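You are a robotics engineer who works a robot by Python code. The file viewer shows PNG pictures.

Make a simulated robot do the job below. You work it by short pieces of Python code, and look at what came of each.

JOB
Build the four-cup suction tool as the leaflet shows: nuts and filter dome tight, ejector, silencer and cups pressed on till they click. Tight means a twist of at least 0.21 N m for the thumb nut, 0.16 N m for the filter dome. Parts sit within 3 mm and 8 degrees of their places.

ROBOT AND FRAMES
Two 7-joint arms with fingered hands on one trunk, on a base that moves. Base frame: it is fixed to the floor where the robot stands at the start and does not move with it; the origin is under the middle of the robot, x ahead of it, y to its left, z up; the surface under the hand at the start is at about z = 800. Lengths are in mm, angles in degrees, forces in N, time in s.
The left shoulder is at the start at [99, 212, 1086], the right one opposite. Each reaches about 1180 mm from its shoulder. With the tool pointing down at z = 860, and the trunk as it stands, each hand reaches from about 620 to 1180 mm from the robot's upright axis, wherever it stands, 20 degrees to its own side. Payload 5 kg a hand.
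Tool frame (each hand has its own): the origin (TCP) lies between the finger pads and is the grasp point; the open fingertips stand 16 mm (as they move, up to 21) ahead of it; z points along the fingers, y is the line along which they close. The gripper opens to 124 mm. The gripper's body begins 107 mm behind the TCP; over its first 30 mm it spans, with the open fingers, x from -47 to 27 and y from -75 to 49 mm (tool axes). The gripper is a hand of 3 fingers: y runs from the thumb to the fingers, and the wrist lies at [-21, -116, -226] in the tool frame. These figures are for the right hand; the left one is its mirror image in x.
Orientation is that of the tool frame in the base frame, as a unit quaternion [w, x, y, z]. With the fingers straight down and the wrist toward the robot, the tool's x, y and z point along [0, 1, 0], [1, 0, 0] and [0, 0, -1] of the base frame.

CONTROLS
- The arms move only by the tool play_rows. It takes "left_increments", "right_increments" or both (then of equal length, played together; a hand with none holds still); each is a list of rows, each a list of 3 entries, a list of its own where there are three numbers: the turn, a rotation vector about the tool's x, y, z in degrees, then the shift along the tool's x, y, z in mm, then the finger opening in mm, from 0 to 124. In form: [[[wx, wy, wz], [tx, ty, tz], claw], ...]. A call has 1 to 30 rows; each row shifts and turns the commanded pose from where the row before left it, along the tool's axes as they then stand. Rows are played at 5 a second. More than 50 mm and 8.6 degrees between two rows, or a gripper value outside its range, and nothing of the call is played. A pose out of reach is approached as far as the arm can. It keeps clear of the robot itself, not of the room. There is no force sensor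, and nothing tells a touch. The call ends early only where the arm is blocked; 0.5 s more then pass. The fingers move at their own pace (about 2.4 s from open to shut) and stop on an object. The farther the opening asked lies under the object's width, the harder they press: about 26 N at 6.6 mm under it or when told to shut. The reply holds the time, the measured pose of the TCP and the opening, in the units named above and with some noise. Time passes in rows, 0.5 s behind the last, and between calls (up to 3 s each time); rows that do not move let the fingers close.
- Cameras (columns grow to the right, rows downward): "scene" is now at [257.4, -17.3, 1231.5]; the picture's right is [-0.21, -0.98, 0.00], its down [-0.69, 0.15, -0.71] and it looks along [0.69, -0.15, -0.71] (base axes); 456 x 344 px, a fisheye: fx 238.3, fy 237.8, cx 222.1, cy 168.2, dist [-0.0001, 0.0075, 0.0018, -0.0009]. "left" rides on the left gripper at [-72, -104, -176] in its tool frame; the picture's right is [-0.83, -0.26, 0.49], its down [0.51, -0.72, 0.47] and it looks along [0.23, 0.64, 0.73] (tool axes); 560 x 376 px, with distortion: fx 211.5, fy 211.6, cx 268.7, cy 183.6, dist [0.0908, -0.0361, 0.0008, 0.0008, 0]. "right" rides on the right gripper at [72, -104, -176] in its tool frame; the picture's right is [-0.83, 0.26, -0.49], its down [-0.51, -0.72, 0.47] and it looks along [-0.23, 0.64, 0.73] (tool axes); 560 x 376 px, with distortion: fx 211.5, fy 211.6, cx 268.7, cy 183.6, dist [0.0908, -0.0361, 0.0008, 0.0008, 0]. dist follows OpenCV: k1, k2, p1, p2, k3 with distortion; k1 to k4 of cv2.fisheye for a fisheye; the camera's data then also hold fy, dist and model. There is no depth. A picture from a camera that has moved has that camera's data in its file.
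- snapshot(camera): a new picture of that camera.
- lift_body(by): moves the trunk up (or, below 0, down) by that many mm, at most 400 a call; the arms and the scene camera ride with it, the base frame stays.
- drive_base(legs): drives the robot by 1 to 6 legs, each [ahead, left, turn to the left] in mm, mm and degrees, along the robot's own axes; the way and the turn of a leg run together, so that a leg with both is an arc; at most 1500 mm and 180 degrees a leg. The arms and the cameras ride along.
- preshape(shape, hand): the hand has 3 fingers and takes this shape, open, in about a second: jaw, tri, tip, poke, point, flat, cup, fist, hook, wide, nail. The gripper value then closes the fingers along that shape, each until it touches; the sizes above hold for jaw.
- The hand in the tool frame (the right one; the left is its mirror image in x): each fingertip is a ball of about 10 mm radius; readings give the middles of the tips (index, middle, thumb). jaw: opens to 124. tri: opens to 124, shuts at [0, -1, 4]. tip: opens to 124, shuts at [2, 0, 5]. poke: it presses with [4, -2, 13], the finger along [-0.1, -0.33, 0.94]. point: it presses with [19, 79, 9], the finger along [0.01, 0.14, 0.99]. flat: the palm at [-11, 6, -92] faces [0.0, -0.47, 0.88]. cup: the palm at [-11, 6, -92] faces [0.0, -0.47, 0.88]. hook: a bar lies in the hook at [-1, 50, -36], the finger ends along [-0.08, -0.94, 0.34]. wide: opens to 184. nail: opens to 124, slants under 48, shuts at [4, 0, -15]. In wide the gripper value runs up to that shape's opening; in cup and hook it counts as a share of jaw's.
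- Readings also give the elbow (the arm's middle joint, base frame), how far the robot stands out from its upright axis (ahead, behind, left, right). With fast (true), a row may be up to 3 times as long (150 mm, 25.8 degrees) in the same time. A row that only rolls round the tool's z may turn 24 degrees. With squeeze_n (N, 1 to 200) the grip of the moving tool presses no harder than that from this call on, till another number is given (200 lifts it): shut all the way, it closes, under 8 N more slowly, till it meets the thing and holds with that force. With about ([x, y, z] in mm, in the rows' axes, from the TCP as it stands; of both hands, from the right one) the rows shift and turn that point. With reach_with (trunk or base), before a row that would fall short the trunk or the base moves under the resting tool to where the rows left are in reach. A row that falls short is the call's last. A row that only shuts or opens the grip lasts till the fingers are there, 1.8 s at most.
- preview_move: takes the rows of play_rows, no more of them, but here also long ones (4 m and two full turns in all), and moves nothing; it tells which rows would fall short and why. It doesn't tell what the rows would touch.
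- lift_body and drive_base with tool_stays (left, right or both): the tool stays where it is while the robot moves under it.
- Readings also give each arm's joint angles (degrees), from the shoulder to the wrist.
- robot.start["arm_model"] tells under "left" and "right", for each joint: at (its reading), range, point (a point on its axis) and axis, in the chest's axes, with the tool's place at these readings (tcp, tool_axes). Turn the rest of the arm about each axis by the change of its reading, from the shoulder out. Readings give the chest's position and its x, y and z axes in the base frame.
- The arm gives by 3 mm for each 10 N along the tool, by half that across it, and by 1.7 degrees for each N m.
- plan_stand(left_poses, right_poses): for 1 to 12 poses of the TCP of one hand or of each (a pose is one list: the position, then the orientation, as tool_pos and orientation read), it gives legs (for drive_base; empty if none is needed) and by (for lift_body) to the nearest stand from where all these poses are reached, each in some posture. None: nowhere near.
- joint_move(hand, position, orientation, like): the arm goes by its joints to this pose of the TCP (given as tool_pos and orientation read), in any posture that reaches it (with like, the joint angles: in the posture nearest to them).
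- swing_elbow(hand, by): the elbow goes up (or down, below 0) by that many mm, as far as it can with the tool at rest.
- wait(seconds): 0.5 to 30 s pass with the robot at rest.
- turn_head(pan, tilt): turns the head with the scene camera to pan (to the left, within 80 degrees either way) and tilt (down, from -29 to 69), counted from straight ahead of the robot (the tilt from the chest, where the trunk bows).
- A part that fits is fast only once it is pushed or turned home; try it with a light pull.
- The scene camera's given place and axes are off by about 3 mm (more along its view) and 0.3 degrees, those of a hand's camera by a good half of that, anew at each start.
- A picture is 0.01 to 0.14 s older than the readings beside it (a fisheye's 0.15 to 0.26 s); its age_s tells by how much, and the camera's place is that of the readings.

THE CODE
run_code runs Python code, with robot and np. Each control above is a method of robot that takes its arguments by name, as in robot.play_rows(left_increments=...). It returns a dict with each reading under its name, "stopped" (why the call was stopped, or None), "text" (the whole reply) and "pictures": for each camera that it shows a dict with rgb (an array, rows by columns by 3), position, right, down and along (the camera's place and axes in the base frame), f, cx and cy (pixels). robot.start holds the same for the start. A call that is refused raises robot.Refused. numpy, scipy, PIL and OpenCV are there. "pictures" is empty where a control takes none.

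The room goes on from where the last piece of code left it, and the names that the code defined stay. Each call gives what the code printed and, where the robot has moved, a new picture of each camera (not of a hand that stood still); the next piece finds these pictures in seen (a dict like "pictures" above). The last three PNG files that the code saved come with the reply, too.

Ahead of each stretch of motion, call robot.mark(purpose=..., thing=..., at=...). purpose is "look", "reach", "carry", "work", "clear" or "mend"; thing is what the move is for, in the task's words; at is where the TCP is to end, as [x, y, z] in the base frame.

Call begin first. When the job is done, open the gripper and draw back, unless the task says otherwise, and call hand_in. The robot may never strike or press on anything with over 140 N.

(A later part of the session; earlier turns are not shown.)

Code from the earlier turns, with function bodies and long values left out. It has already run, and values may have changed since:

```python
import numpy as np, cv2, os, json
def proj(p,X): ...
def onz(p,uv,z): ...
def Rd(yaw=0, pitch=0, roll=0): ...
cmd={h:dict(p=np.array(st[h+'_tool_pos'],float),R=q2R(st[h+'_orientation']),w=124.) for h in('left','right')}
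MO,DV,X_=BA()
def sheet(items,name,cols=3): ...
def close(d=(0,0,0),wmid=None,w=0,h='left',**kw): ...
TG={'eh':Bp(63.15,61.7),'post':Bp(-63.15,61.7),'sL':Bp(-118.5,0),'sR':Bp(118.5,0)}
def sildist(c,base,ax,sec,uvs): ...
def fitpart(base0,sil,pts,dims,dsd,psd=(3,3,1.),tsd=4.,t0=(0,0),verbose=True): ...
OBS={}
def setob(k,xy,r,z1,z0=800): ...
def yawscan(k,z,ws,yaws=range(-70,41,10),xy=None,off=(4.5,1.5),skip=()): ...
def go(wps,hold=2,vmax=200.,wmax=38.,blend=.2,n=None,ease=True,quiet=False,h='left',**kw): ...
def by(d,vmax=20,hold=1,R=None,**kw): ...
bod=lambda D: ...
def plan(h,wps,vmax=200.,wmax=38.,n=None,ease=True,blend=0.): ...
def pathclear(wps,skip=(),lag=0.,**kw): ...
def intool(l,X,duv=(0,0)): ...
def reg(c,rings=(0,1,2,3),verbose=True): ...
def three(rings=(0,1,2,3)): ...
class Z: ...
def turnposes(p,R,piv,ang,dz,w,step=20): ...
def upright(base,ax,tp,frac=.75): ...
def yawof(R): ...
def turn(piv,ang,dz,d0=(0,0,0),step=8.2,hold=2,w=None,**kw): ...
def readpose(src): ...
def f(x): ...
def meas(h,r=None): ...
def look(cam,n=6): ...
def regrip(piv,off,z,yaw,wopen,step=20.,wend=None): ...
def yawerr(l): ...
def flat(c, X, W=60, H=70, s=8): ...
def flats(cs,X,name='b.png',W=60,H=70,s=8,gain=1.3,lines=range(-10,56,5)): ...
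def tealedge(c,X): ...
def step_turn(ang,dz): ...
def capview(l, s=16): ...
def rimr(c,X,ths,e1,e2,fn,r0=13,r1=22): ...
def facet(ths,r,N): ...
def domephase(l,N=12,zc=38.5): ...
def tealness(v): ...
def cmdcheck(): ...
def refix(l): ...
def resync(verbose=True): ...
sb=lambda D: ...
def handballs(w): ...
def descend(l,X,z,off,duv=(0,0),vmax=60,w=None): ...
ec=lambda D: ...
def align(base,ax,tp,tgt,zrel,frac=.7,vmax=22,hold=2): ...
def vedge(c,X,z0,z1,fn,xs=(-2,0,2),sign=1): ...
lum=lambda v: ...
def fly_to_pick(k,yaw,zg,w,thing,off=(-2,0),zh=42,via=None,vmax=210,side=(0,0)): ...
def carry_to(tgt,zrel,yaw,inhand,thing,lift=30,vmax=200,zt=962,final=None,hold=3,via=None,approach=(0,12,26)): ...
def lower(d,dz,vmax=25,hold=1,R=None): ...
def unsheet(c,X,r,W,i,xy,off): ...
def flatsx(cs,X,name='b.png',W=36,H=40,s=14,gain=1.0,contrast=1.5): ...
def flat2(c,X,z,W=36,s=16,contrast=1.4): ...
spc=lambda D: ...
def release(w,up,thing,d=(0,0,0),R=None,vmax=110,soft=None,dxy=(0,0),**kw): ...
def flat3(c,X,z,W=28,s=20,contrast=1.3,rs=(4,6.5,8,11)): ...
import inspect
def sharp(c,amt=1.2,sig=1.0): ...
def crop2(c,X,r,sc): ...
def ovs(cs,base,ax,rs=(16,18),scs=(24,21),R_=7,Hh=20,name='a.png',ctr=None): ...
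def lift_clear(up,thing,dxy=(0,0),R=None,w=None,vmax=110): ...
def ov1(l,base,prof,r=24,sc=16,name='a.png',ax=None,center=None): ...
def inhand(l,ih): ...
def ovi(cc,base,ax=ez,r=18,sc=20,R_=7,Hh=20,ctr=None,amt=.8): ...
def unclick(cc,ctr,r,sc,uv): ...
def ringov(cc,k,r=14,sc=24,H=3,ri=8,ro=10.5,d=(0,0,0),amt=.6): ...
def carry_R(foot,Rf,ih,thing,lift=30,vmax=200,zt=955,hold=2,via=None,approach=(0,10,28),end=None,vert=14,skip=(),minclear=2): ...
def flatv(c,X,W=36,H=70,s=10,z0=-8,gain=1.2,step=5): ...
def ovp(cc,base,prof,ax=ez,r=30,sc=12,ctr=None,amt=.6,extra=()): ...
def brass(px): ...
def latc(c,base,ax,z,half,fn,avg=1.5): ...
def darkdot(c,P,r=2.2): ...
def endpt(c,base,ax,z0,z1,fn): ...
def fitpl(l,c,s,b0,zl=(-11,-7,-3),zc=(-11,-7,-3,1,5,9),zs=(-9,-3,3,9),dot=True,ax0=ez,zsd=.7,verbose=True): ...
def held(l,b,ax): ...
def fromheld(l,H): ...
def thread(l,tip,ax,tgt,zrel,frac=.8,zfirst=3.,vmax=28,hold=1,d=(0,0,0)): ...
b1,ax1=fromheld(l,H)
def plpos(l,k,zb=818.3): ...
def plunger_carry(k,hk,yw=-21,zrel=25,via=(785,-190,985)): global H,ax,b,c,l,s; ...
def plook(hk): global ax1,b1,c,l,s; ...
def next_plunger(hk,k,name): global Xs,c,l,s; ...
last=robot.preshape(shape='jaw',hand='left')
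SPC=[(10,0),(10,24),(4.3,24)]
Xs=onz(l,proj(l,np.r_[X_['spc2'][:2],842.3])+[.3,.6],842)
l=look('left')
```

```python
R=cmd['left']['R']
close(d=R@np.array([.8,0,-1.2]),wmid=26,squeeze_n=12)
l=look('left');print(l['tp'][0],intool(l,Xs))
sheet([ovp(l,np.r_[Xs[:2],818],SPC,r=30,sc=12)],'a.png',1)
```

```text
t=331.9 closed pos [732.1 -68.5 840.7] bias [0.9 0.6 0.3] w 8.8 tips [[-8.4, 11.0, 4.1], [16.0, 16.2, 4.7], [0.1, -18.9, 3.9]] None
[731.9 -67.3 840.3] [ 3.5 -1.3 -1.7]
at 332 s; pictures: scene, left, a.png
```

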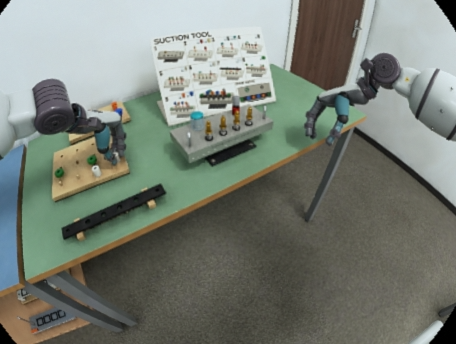

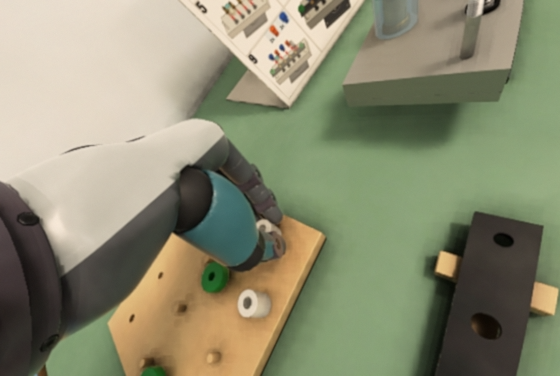

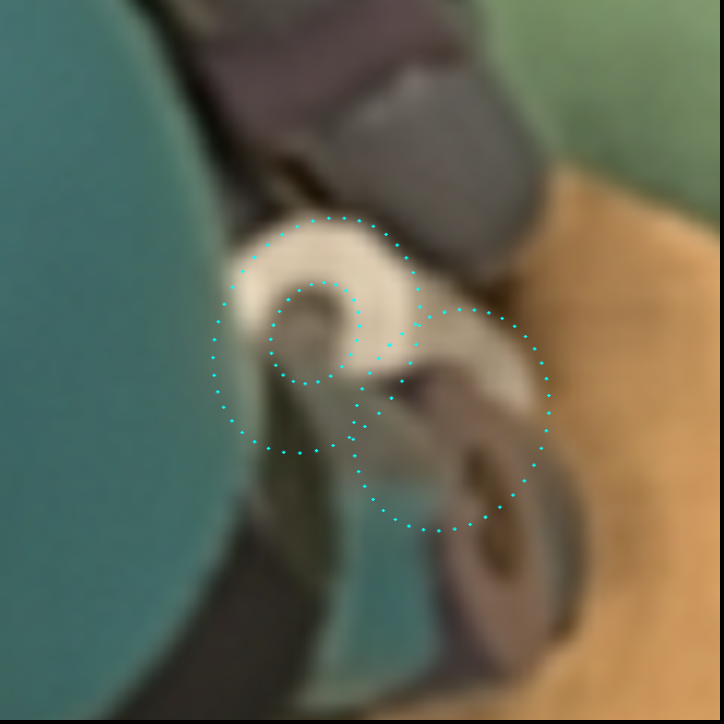

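```python
del OBS['spc2']
ih=np.array([4.5,-1.1,22.3]);yw=-14
carry_R(TG['sR']+[0,0,46.5],Rd(yw),ih,'white spacer',lift=24,via=(735,-260,968),zt=974,approach=(-6,18,22),vert=10,hold=2)
l,c,s=three(());b=inhand(l,ih);print(b-TG['sR'])
STUD=[(3.8,0),(3.8,41.5)]
sheet([ovp(l,b,SPC,r=36,sc=11,ctr=b+[0,0,-5],extra=[(TG['sR'],STUD)]),ovp(c,b,SPC,r=44,sc=9,ctr=b+[0,0,-10],extra=[(TG['sR'],STUD)])],'a.png',2)
sheet([flatv(cc,TG['sR'],W=44,H=84,s=10,z0=-6,gain=1.1) for cc in(l,c,s)],'b.png',3)
```

```text
path clearance (15.6, 'sR', [774.0, -496.0, 937.0])
t=335.8 rows 19 pos [ 773.7 -494.1  938.5] read-cmd [-0.8  1.7  1.2] rot [0.0, 0.0, -0.38] w 7.1 None J [146, 3, -106, 86, 75, -64, 75]
tcp [772.96, -493.93, 938.63] tcp-cmd [-1.5  1.8  1.3]
[-0.5  1.5 47.8]
at 336 s; pictures: scene, left, a.png, b.png
```

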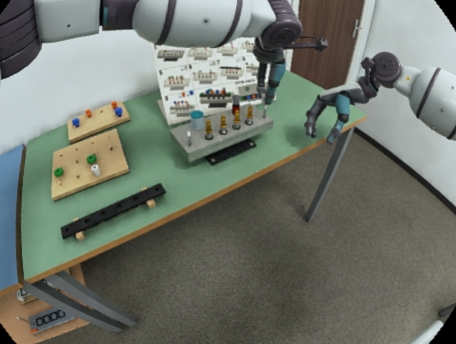

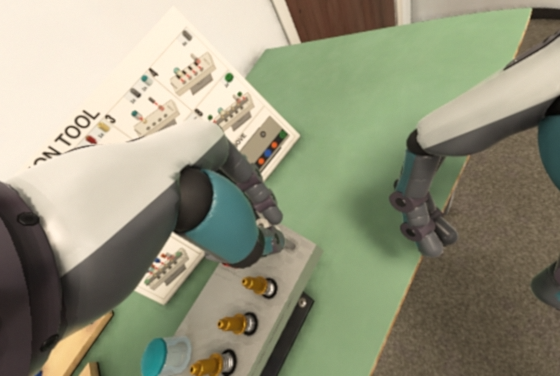

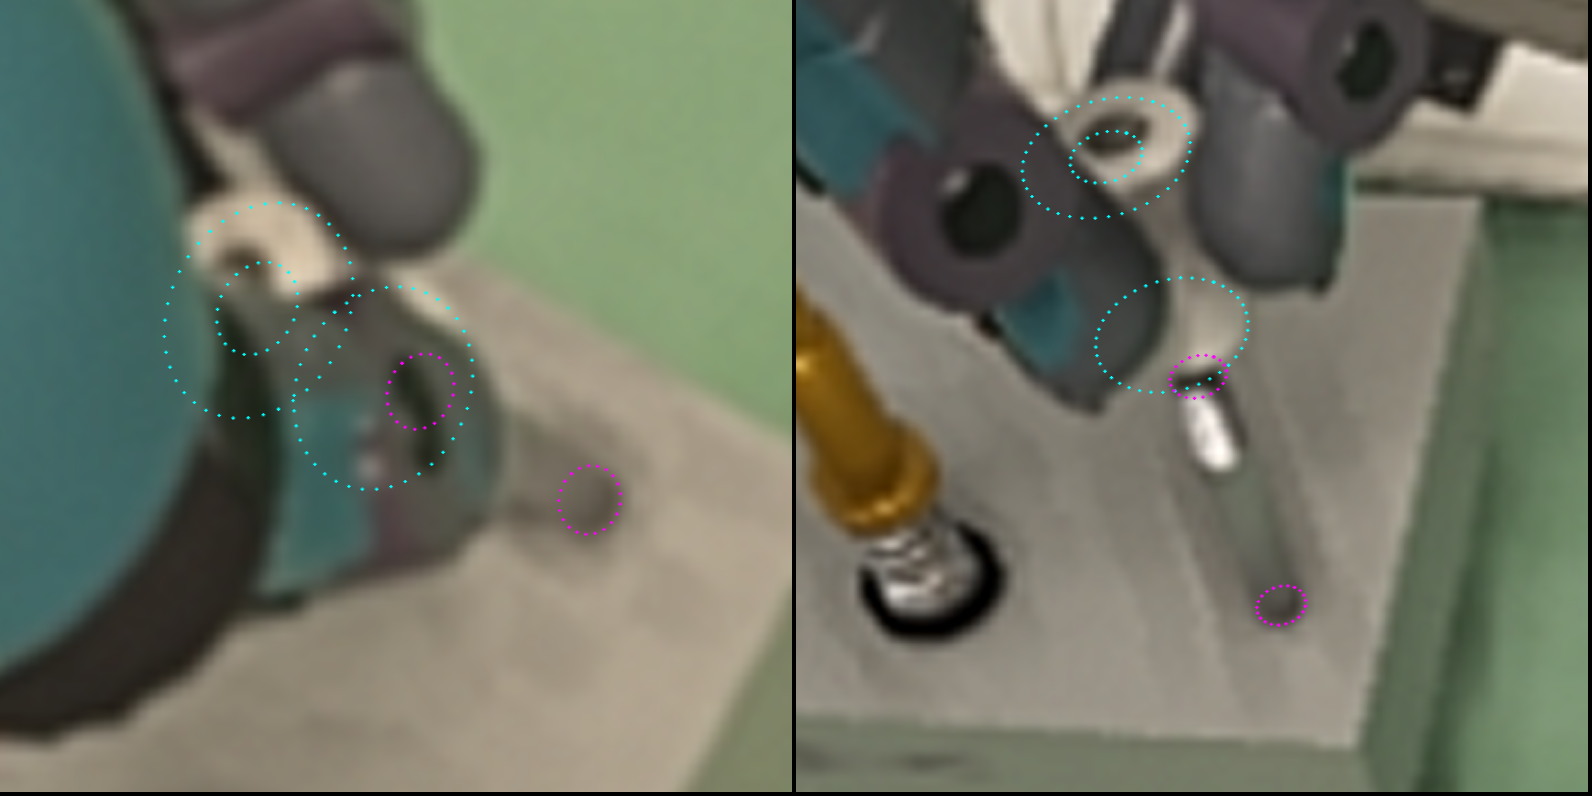

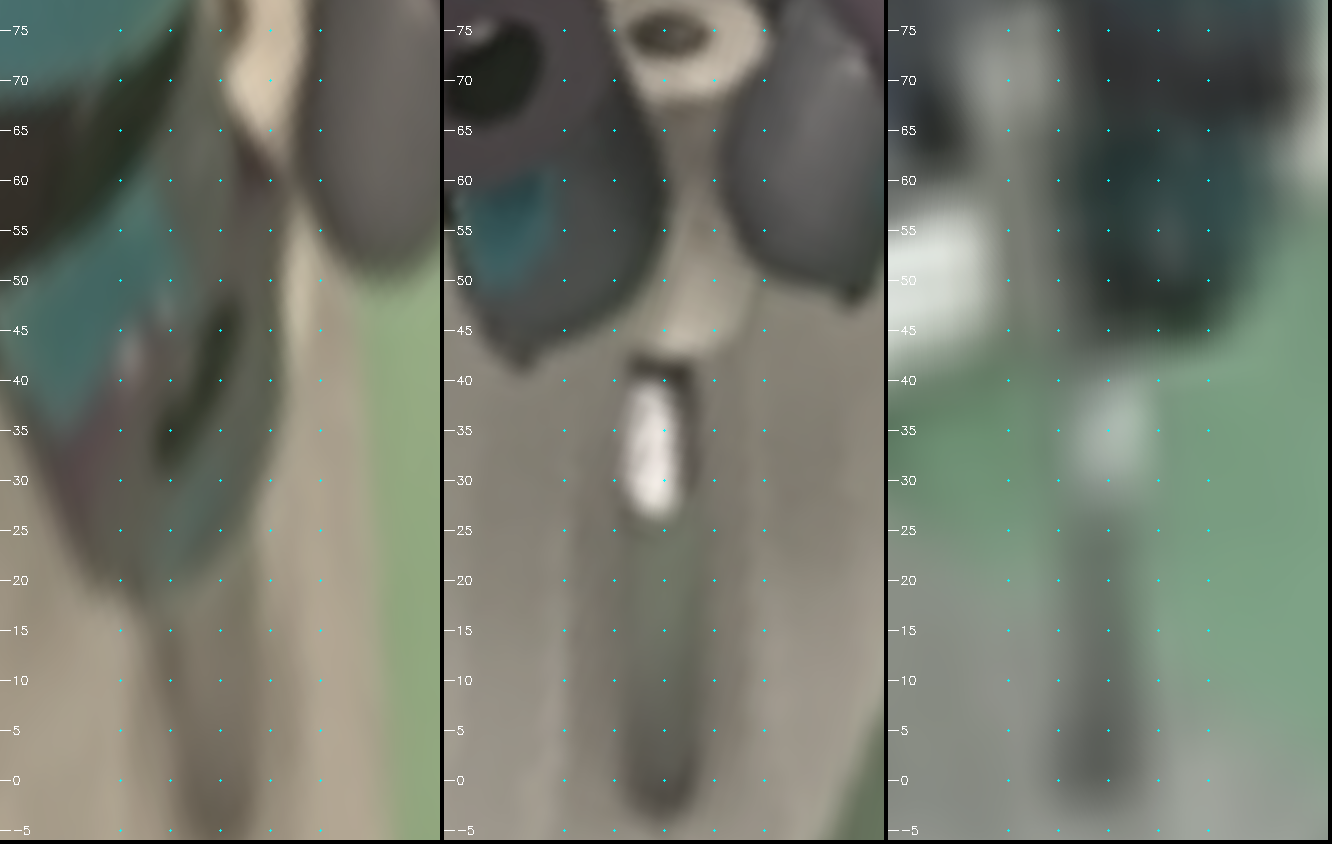

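```python
print(last['left_fingertips'],last['left_width'])
l=reg(look('left',16),(),False);c=reg(look('right',24),(),False);s=reg(look('scene',24),(),False)
zz=Z((sharp(l,.6),sharp(c,.6),sharp(s,.6)),b+[0,0,10],rs=(22,26,13),gain=1.2,W=660)
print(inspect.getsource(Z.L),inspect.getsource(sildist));print(zz.b,zz.s,zz.off)
```

```text
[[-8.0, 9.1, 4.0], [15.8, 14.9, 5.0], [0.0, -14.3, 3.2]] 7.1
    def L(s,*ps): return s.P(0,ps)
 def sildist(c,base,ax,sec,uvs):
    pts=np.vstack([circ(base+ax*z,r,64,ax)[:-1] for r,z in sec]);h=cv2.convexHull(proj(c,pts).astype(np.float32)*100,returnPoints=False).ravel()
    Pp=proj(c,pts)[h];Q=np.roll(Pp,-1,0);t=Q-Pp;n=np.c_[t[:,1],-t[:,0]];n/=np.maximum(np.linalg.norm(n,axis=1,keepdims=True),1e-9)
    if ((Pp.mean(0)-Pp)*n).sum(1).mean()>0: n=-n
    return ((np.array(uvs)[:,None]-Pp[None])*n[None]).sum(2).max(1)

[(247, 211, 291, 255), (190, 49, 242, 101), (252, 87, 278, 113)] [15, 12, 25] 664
at 336 s; pictures: b.png
```

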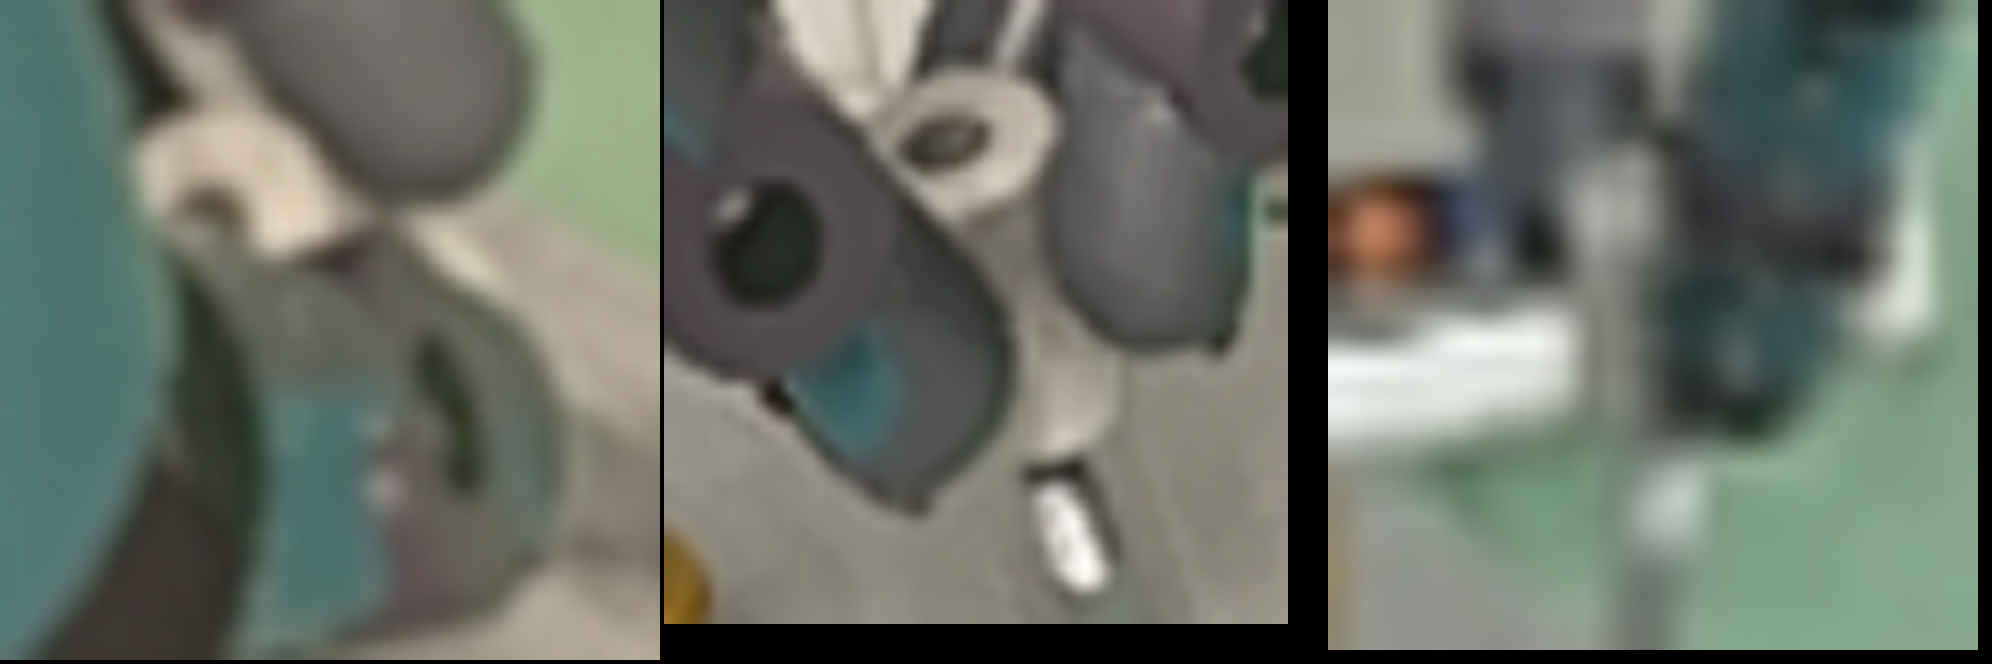

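```python
top=lambda D:[(D['R'],D['H'])];hole=lambda D:[(D['r'],D['H'])];body=lambda D:[(D['R'],0),(D['R'],D['H'])]
sil=[(l,top,zz.L((135,160),(165,122),(220,108),(280,122),(345,218))),(l,hole,zz.L((183,200),(210,184),(240,198))),(l,body,zz.L((420,213),(468,243),(497,280))),
     (c,top,zz.R((1057,125),(1040,85),(980,67),(920,85),(1020,195),(970,220))),(c,body,zz.R((1121,385),(1112,425),(1087,453),(1050,463)))]
pts=[(c,lambda D:D['H'],zz.R((946,143))[0])]
b,ax,D=fitpart(b+[1,2,0],sil,pts,dict(R=10.,H=24.,r=4.3),dict(R=.2,H=.5,r=.3),psd=(3,3,.7))
print(b-TG['sR'],held(l,b,ax))
sheet([ovp(l,b,SPC,ax,r=26,sc=14,extra=[(TG['sR'],STUD)]),ovp(c,b,SPC,ax,r=30,sc=12,ctr=b+[0,0,6],extra=[(TG['sR'],STUD)]),ovp(s,b,SPC,ax,r=16,sc=16,ctr=b+[0,0,2],extra=[(TG['sR'],STUD)])],'a.png',3)
```

```text
base [774.72, -489.03, 916.53] tilt [1.9 0.1] sd [0.71, 0.33, 0.42, 1.61, 0.92] {'R': 10.1, 'H': 24.3, 'r': 4.1} res [-0.3  0.3 -0.3 -0.6  0.6 -0.   0.1 -0.4 -0.1  0.2  0.2  0.1  0.7  0.5 -0.5  0.   0.1 -0.7 -0.1  0.4 -0.1 -0.2  0.5]
[ 1.2  1.8 48. ] (array([ 5.2,  0.5, 22.1]), array([ 0.,  0., -1.]))
at 336 s; pictures: none, as the robot has not moved
```

```python
ims=[ovp(l,b,SPC,ax,r=26,sc=12,extra=[(TG['sR'],STUD)]),ovp(c,b,SPC,ax,r=30,sc=11,ctr=b+[0,0,6],extra=[(TG['sR'],STUD)]),ovp(s,b,SPC,ax,r=16,sc=18,ctr=b+[0,0,2],extra=[(TG['sR'],STUD)])]
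sheet(ims,'d.png',3)
```

```text
at 336 s; pictures: d.png
```

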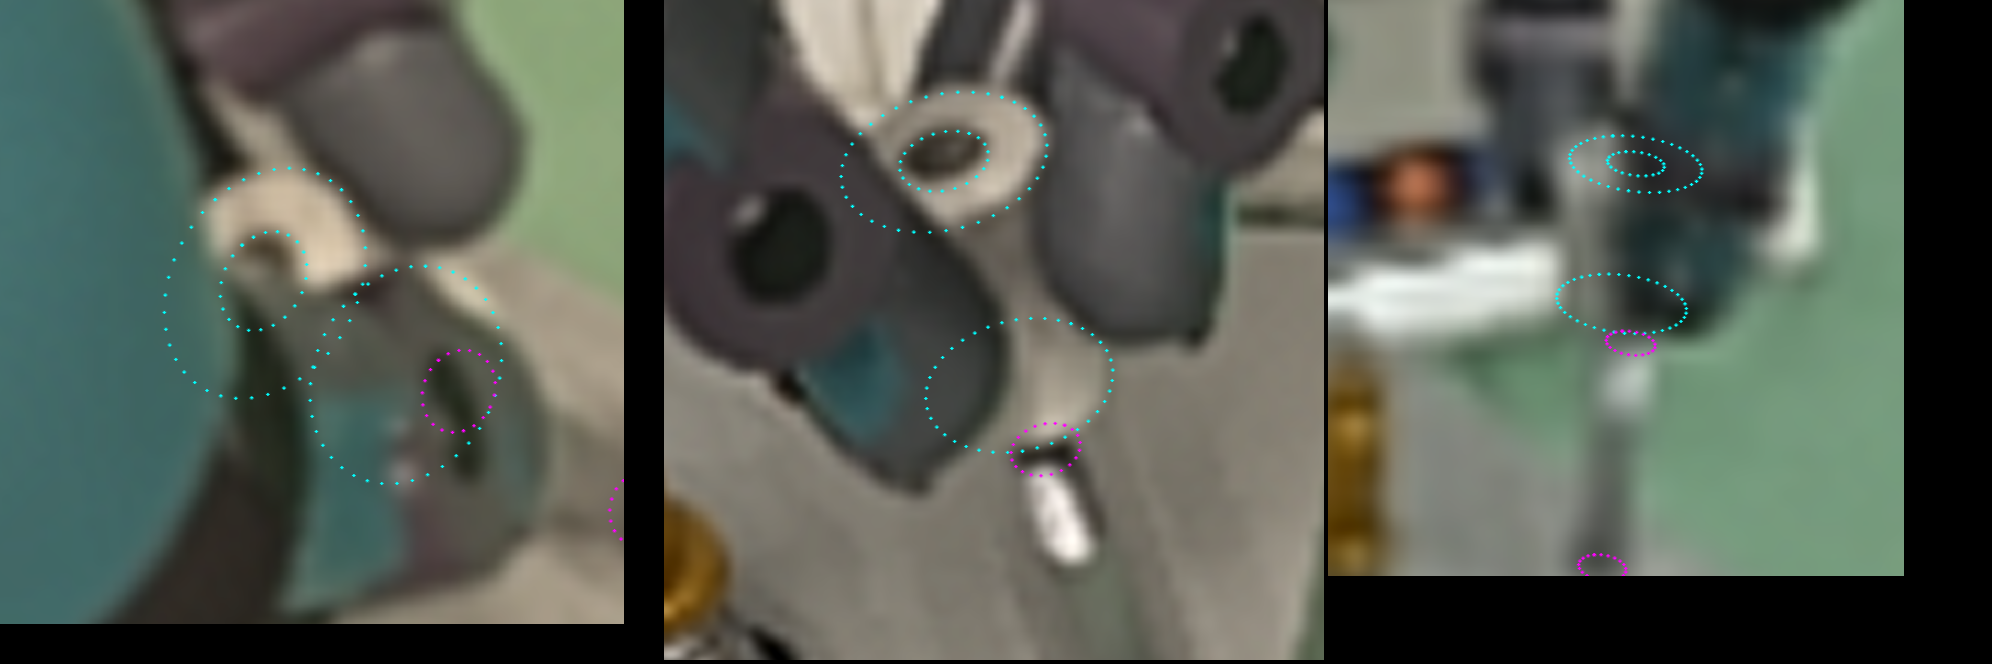

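```python
H=held(l,b,ax);SR=TG['sR']+[0,.35,0]
thread(l,b,ax,SR,43,frac=.5,zfirst=2,vmax=10,d=(.3,.3,0))
def slook(T,prof=SPC,name='d.png',extra=STUD,zc=6):
    global l,c,s,b1,ax1
    l,c,s=three(());b1,ax1=fromheld(l,H);print('rigid base',b1-T,'tilt',np.degrees(ax1[:2]),last['left_fingertips'])
    sheet([ovp(l,b1,prof,ax1,r=26,sc=12,extra=[(T,extra)]),ovp(c,b1,prof,ax1,r=34,sc=10,ctr=b1+[0,0,zc],extra=[(T,extra)]),ovp(s,b1,prof,ax1,r=16,sc=18,ctr=b1+[0,0,2],extra=[(T,extra)])],name,3)
slook(SR)
```

```text
move [-0.9 -1.1  0. ] -5.0
t=337.3 rows 6 pos [ 771.9 -496.3  933.1] read-cmd [-1.2  0.6  0.9] rot [-0.33, 0.18, -0.29] w 7.1 None J [146, 3, -106, 86, 74, -64, 76]
tcp [771.73, -496.4, 933.53] tcp-cmd [-1.4  0.5  1.3]
rigid base [ 0.3 -1.1 42.9] tilt [1.2 0.3] [[-8.0, 9.1, 4.0], [15.8, 14.9, 5.0], [-0.2, -14.4, 2.6]]
at 337 s; pictures: scene, left
```

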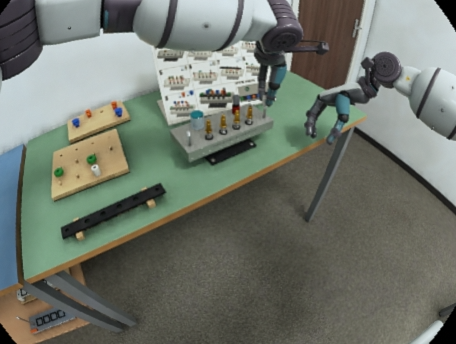

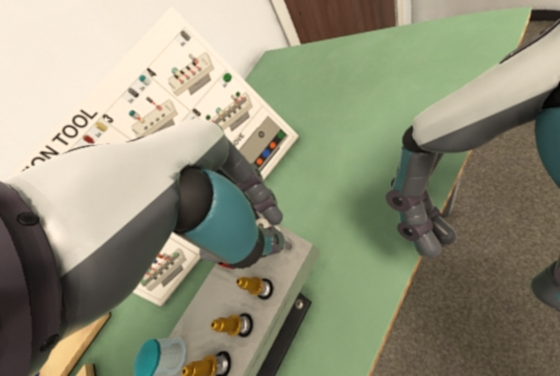

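```python
def slook(T,prof=SPC,name='d.png',extra=STUD,zc=6):
    global l,c,s,b1,ax1
    l,c,s=three(());b1,ax1=fromheld(l,H);print('rigid base',b1-T,'tilt',np.degrees(ax1[:2]),last['left_fingertips'])
    sheet([ovp(l,b1,prof,ax1,r=27,sc=12,extra=[(T,extra)]),ovp(c,b1,prof,ax1,r=32,sc=10,ctr=b1+[0,0,zc],extra=[(T,extra)]),ovp(s,b1,prof,ax1,r=16,sc=18,ctr=b1+[0,0,2],extra=[(T,extra)])],name,3)
p=cmd['left']['p'].copy();d=np.array([-.1,.65,0])
go([(p+d+[0,0,-.3],None,None,4),(p+d+[0,0,-5],None,None,10)],blend=.03,hold=1)
slook(SR)
```

```text
t=338.8 rows 7 pos [ 771.9 -495.4  927.7] read-cmd [-1.1  0.9  0.5] rot [-0.31, 0.34, -0.29] w 7.4 None J [146, 3, -106, 86, 74, -64, 76]
tcp [771.25, -495.67, 928.36] tcp-cmd [-1.8  0.6  1.1]
rigid base [-0.2 -0.4 37.7] tilt [1.3 0.3] [[-9.1, 9.0, 4.6], [14.7, 15.1, 4.8], [0.8, -15.8, 4.3]]
at 339 s; pictures: scene, left, d.png
```

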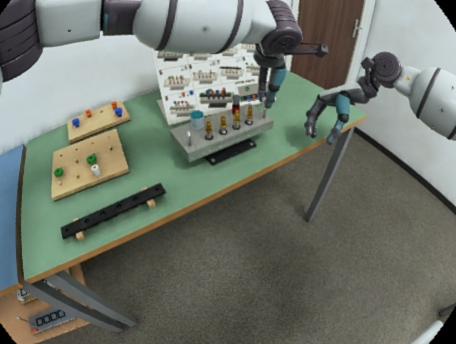

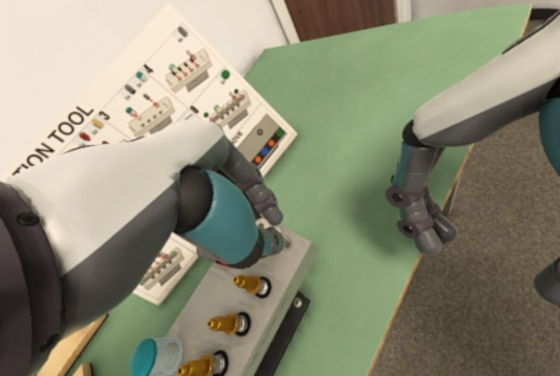

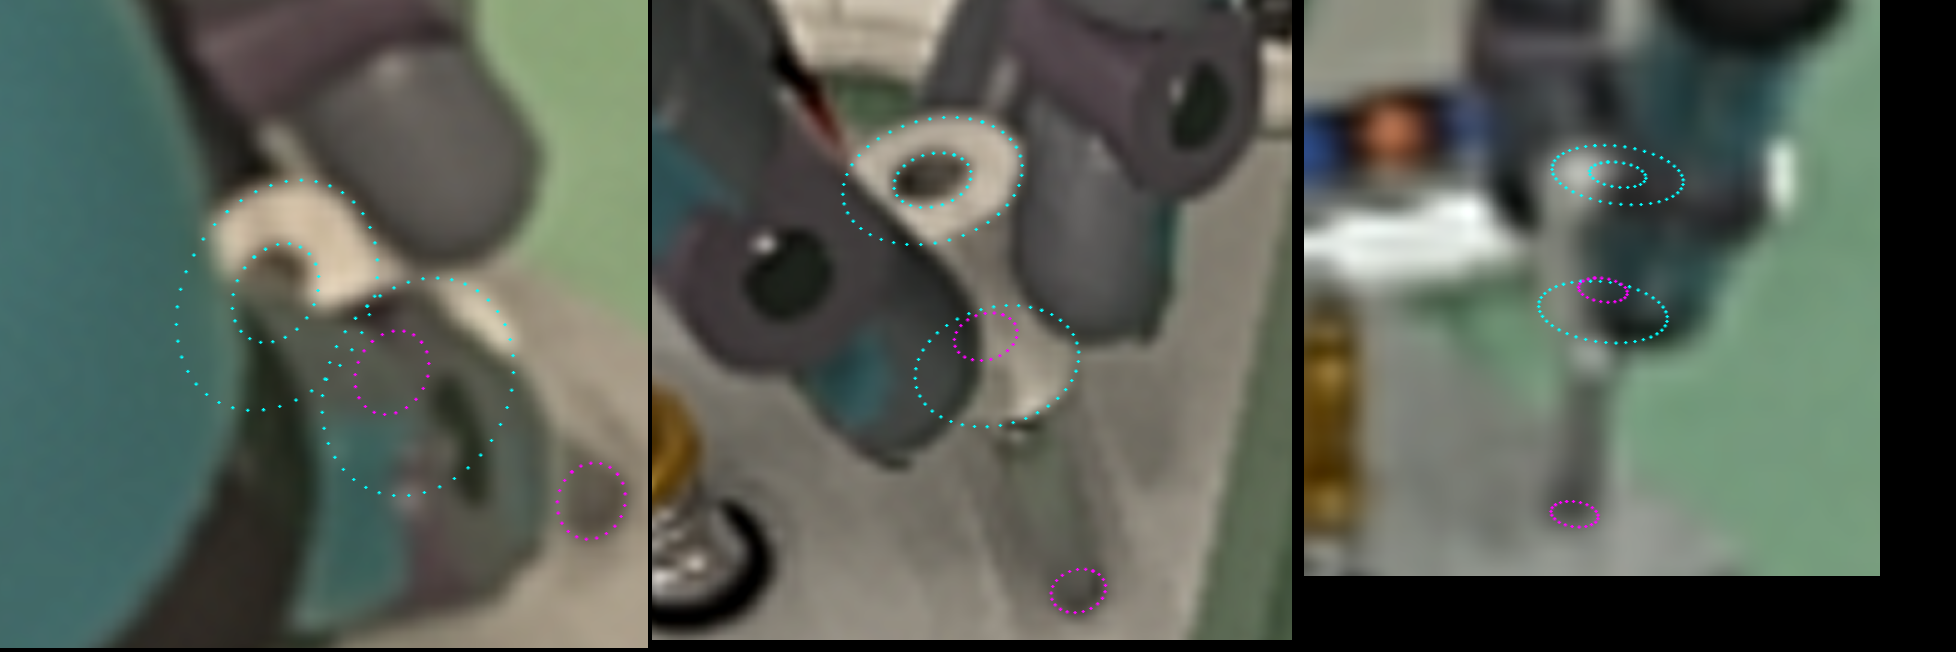

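```python
by((-.1,.2,-37.2),vmax=35,hold=1)
slook(SR)
```

```text
t=340.7 rows 9 pos [ 772.1 -497.1  892. ] read-cmd [-0.8 -1.   2. ] rot [-0.33, 0.18, -0.29] w 7.1 None J [143, 3, -108, 87, 70, -62, 78]
tcp [771.24, -496.45, 891.33] tcp-cmd [-1.7 -0.4  1.3]
rigid base [-0.2 -1.1  0.7] tilt [1.2 0.3] [[-9.1, 9.0, 4.6], [14.7, 15.1, 4.8], [0.8, -15.8, 4.3]]
at 341 s; pictures: scene, left, d.png
```

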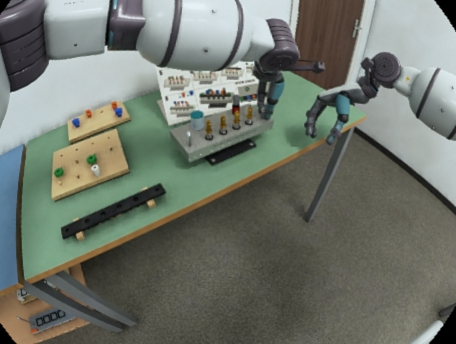

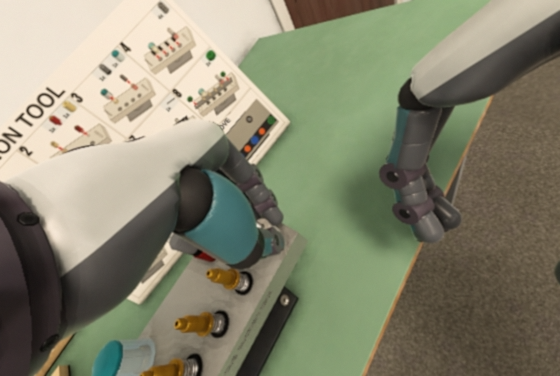

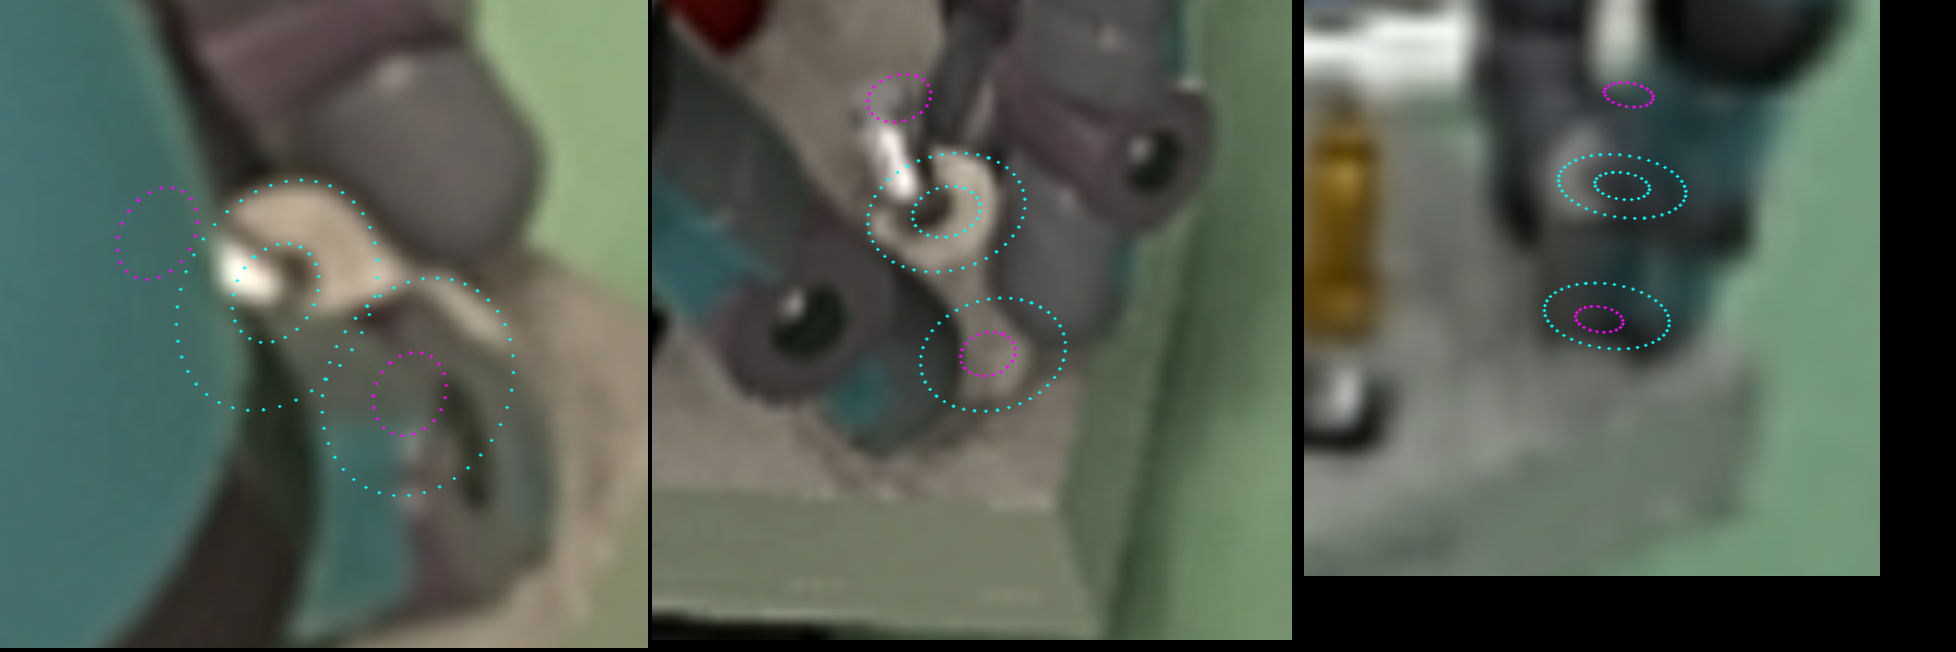

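```python
release(31,62,'white spacer on the right stud',soft=[18],dxy=(-2,3))
setob('spR',TG['sR'],10,893)
yawscan('spc1',840.5,(32,),yaws=range(-60,31,10),off=(4.8,0))
l,c,s=three(())
sheet([ovp(l,SR,SPC,r=30,sc=10,extra=[(SR,STUD)]),ovp(c,SR,SPC,r=32,sc=10,extra=[(SR,STUD)])],'d.png',2)
```

```text
released t 344.2 [ 769.7 -492.5  953.7] 30.9 None
spc1 [(-60, 25.5, 'nutR'), (-50, 20.6, 'nutR'), (-40, 15.9, 'nutR'), (-30, 11.3, 'nutR'), (-20, 6.9, 'nutR'), (-10, 3.3, 'nutR'), (0, 1.1, 'nutR'), (10, 0.6, 'nutR'), (20, 1.7, 'nutR'), (30, 2.8, 'nutR')]
tcp [769.65, -492.05, 953.38] tcp-cmd [-0.7  0.7  1. ]
at 344 s; pictures: scene, left, d.png
```

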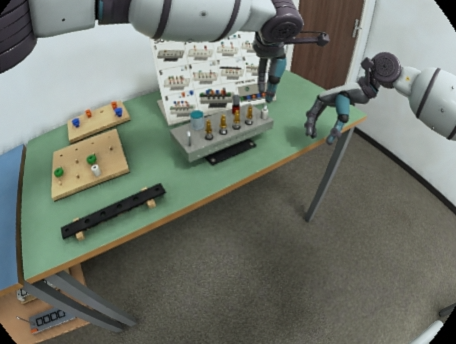

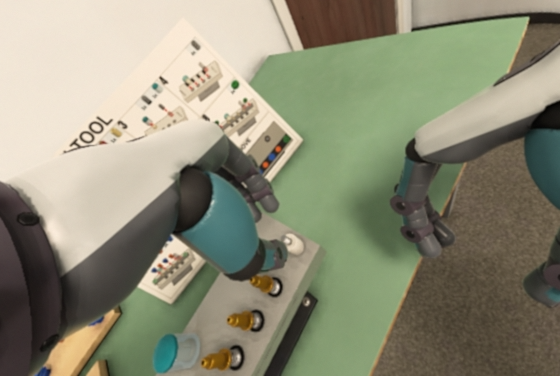

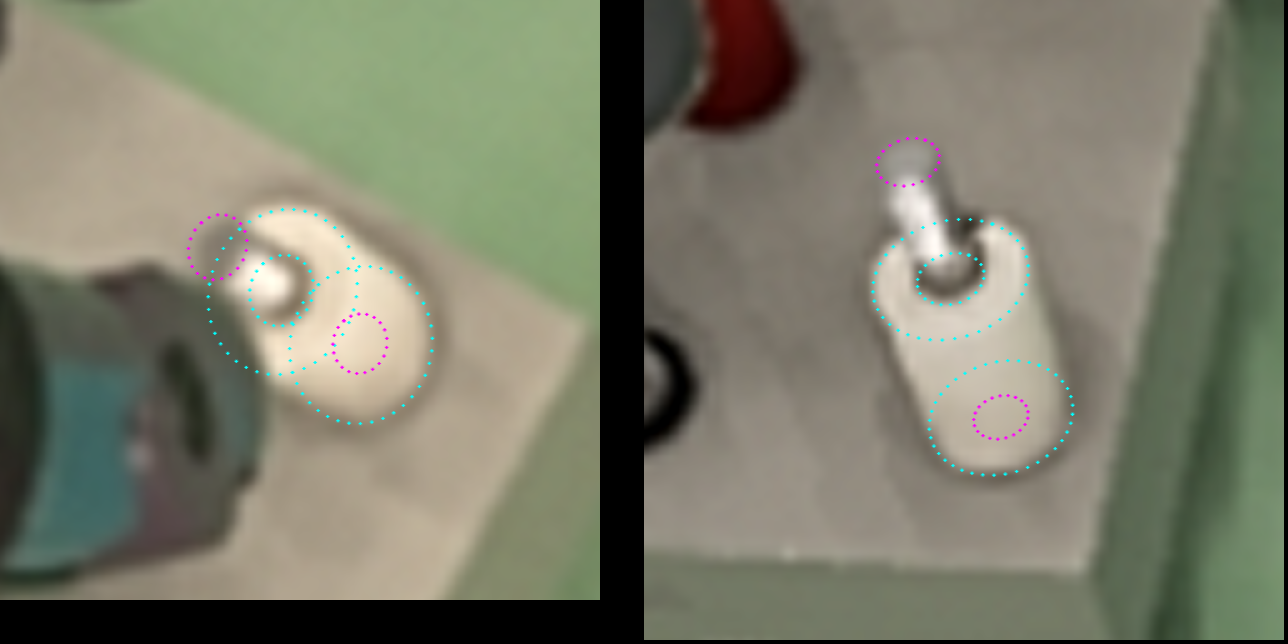

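```python
fly_to_pick('spc1',-32,841,38,'white spacer',off=(4.8,0),via=(700,-230,958),zh=36)
l=look('left')
P=np.r_[X_['spc1'][:2],842.];u=darkdot(l,P,5.);Xs=onz(l,u,842.);print(Xs,l['tp'][0],intool(l,Xs))
sheet([ovp(l,np.r_[X_['spc1'][:2],818],SPC,r=26,sc=14)],'a.png',1)
```

```text
path clearance (20.0, 'ejB', [750.0, -417.0, 954.0])
t=347.7 rows 17 pos [691.4 -18.3 874.3] read-cmd [ 0.5  0.3 -2.4] rot [-0.27, 0.25, -0.0] w 38.1 None J [148, 63, -114, 118, 80, -47, 28]
[690.5 -14.9 842. ] [690.8 -17.8 874.1] [ 2.5 -1.8 32.1]
at 348 s; pictures: scene, left, a.png
```

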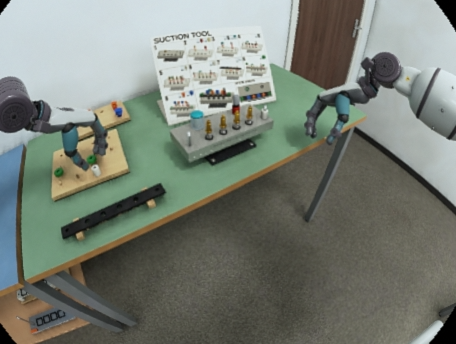

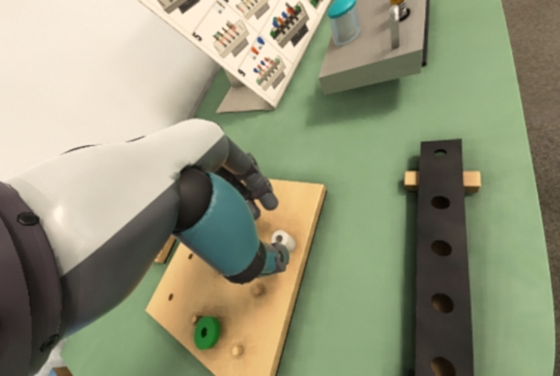

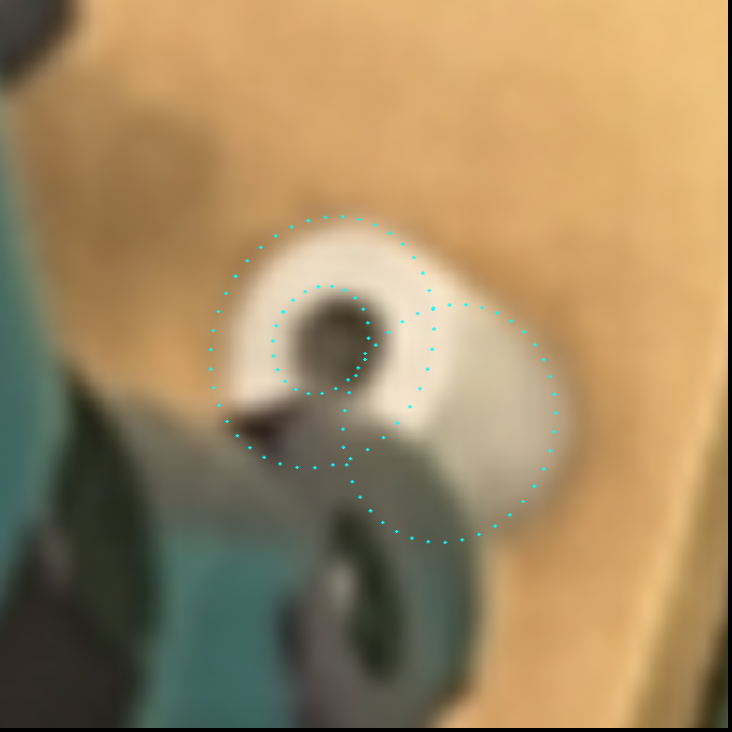

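```python
lbar1=l
Xs=onz(l,proj(l,P)+[1.3,.6],842.)
descend(l,Xs,840.3,(5.2,.3),w=32)
l=look('left');lbar2=l;u=darkdot(l,Xs,5.);Xs=onz(l,u,842.);print(l['tp'][0],intool(l,Xs),last['left_fingertips'])
sheet([ovp(l,np.r_[Xs[:2],818],SPC,r=30,sc=12)],'a.png',1)
```

```text
part in tool [ 3.1 -2.  32.1] shift [-3.1 -0.6  0. ] -33.8
t=348.9 rows 6 pos [687.8 -18.8 843.5] read-cmd [0.  0.3 0.7] rot [-0.17, 0.3, -0.1] w 33.2 None J [145, 63, -115, 119, 76, -45, 30]
[687.5 -18.4 842.7] [ 4.3 -0.3  0.7] [[-8.4, 25.0, 4.5], [15.2, 24.6, 4.4], [-0.3, -26.5, 3.0]]
at 349 s; pictures: scene, left, a.png
```

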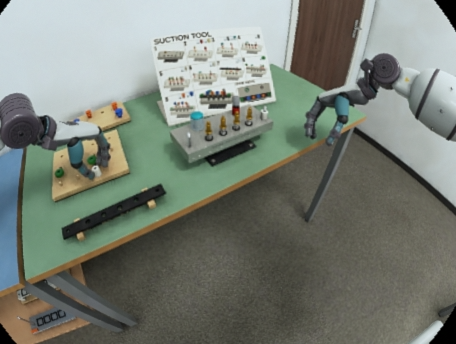

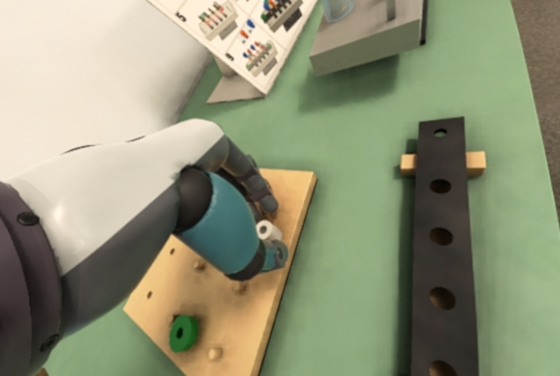

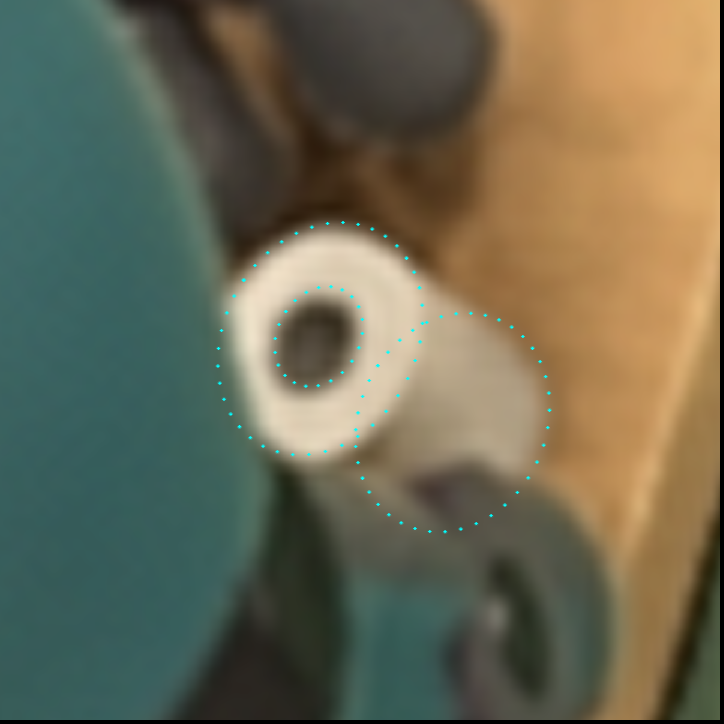

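```python
close(d=(0,0,-2),wmid=26,squeeze_n=12)
l=look('left');print(l['tp'][0]);zt=l['tp'][0][2]
del OBS['spc1']
ih=np.array([5.2,.3,zt-818]);yw=19
carry_R(TG['sL']+[0,0,46],Rd(yw),ih,'white spacer',lift=24,via=(680,-140,950),zt=968,approach=(-4,16,22),vert=10,hold=2)
l,c,s=three(());b=inhand(l,ih);print(b-TG['sL'],last['left_fingertips'])
zz=Z((sharp(l,.6),sharp(c,.6),sharp(s,.6)),b+[0,0,8],rs=(22,22,13),gain=1.2,W=650,name='a.png')
sheet([flatv(cc,TG['sL'],W=44,H=84,s=10,z0=-6,gain=1.1) for cc in(l,c,s)],'b.png',3)
```

```text
t=350.6 closed pos [690.6 -19.3 840.9] bias [ 2.8 -0.2  0.1] w 8.8 tips [[-7.9, 8.3, 5.0], [14.3, 15.8, 4.3], [-0.6, -19.2, 3.1]] None
[689.9 -18.7 841.3]
path clearance (16.8, 'nutR', [688.0, -19.0, 845.0])
t=353.7 rows 15 pos [ 693.2 -274.3  937.5] read-cmd [ 1.5  0.3 -0.3] rot [-0.28, 0.2, -0.45] w 6.6 None J [148, 24, -105, 113, 71, -87, 108]
tcp [691.91, -273.71, 938.21] tcp-cmd [0.2 0.9 0.4]
[ 1.1  0.5 46.4] [[-8.3, 6.0, 4.4], [16.7, 14.6, 4.5], [-1.3, -14.4, 3.2]]
at 354 s; pictures: scene, left, a.png, b.png
```

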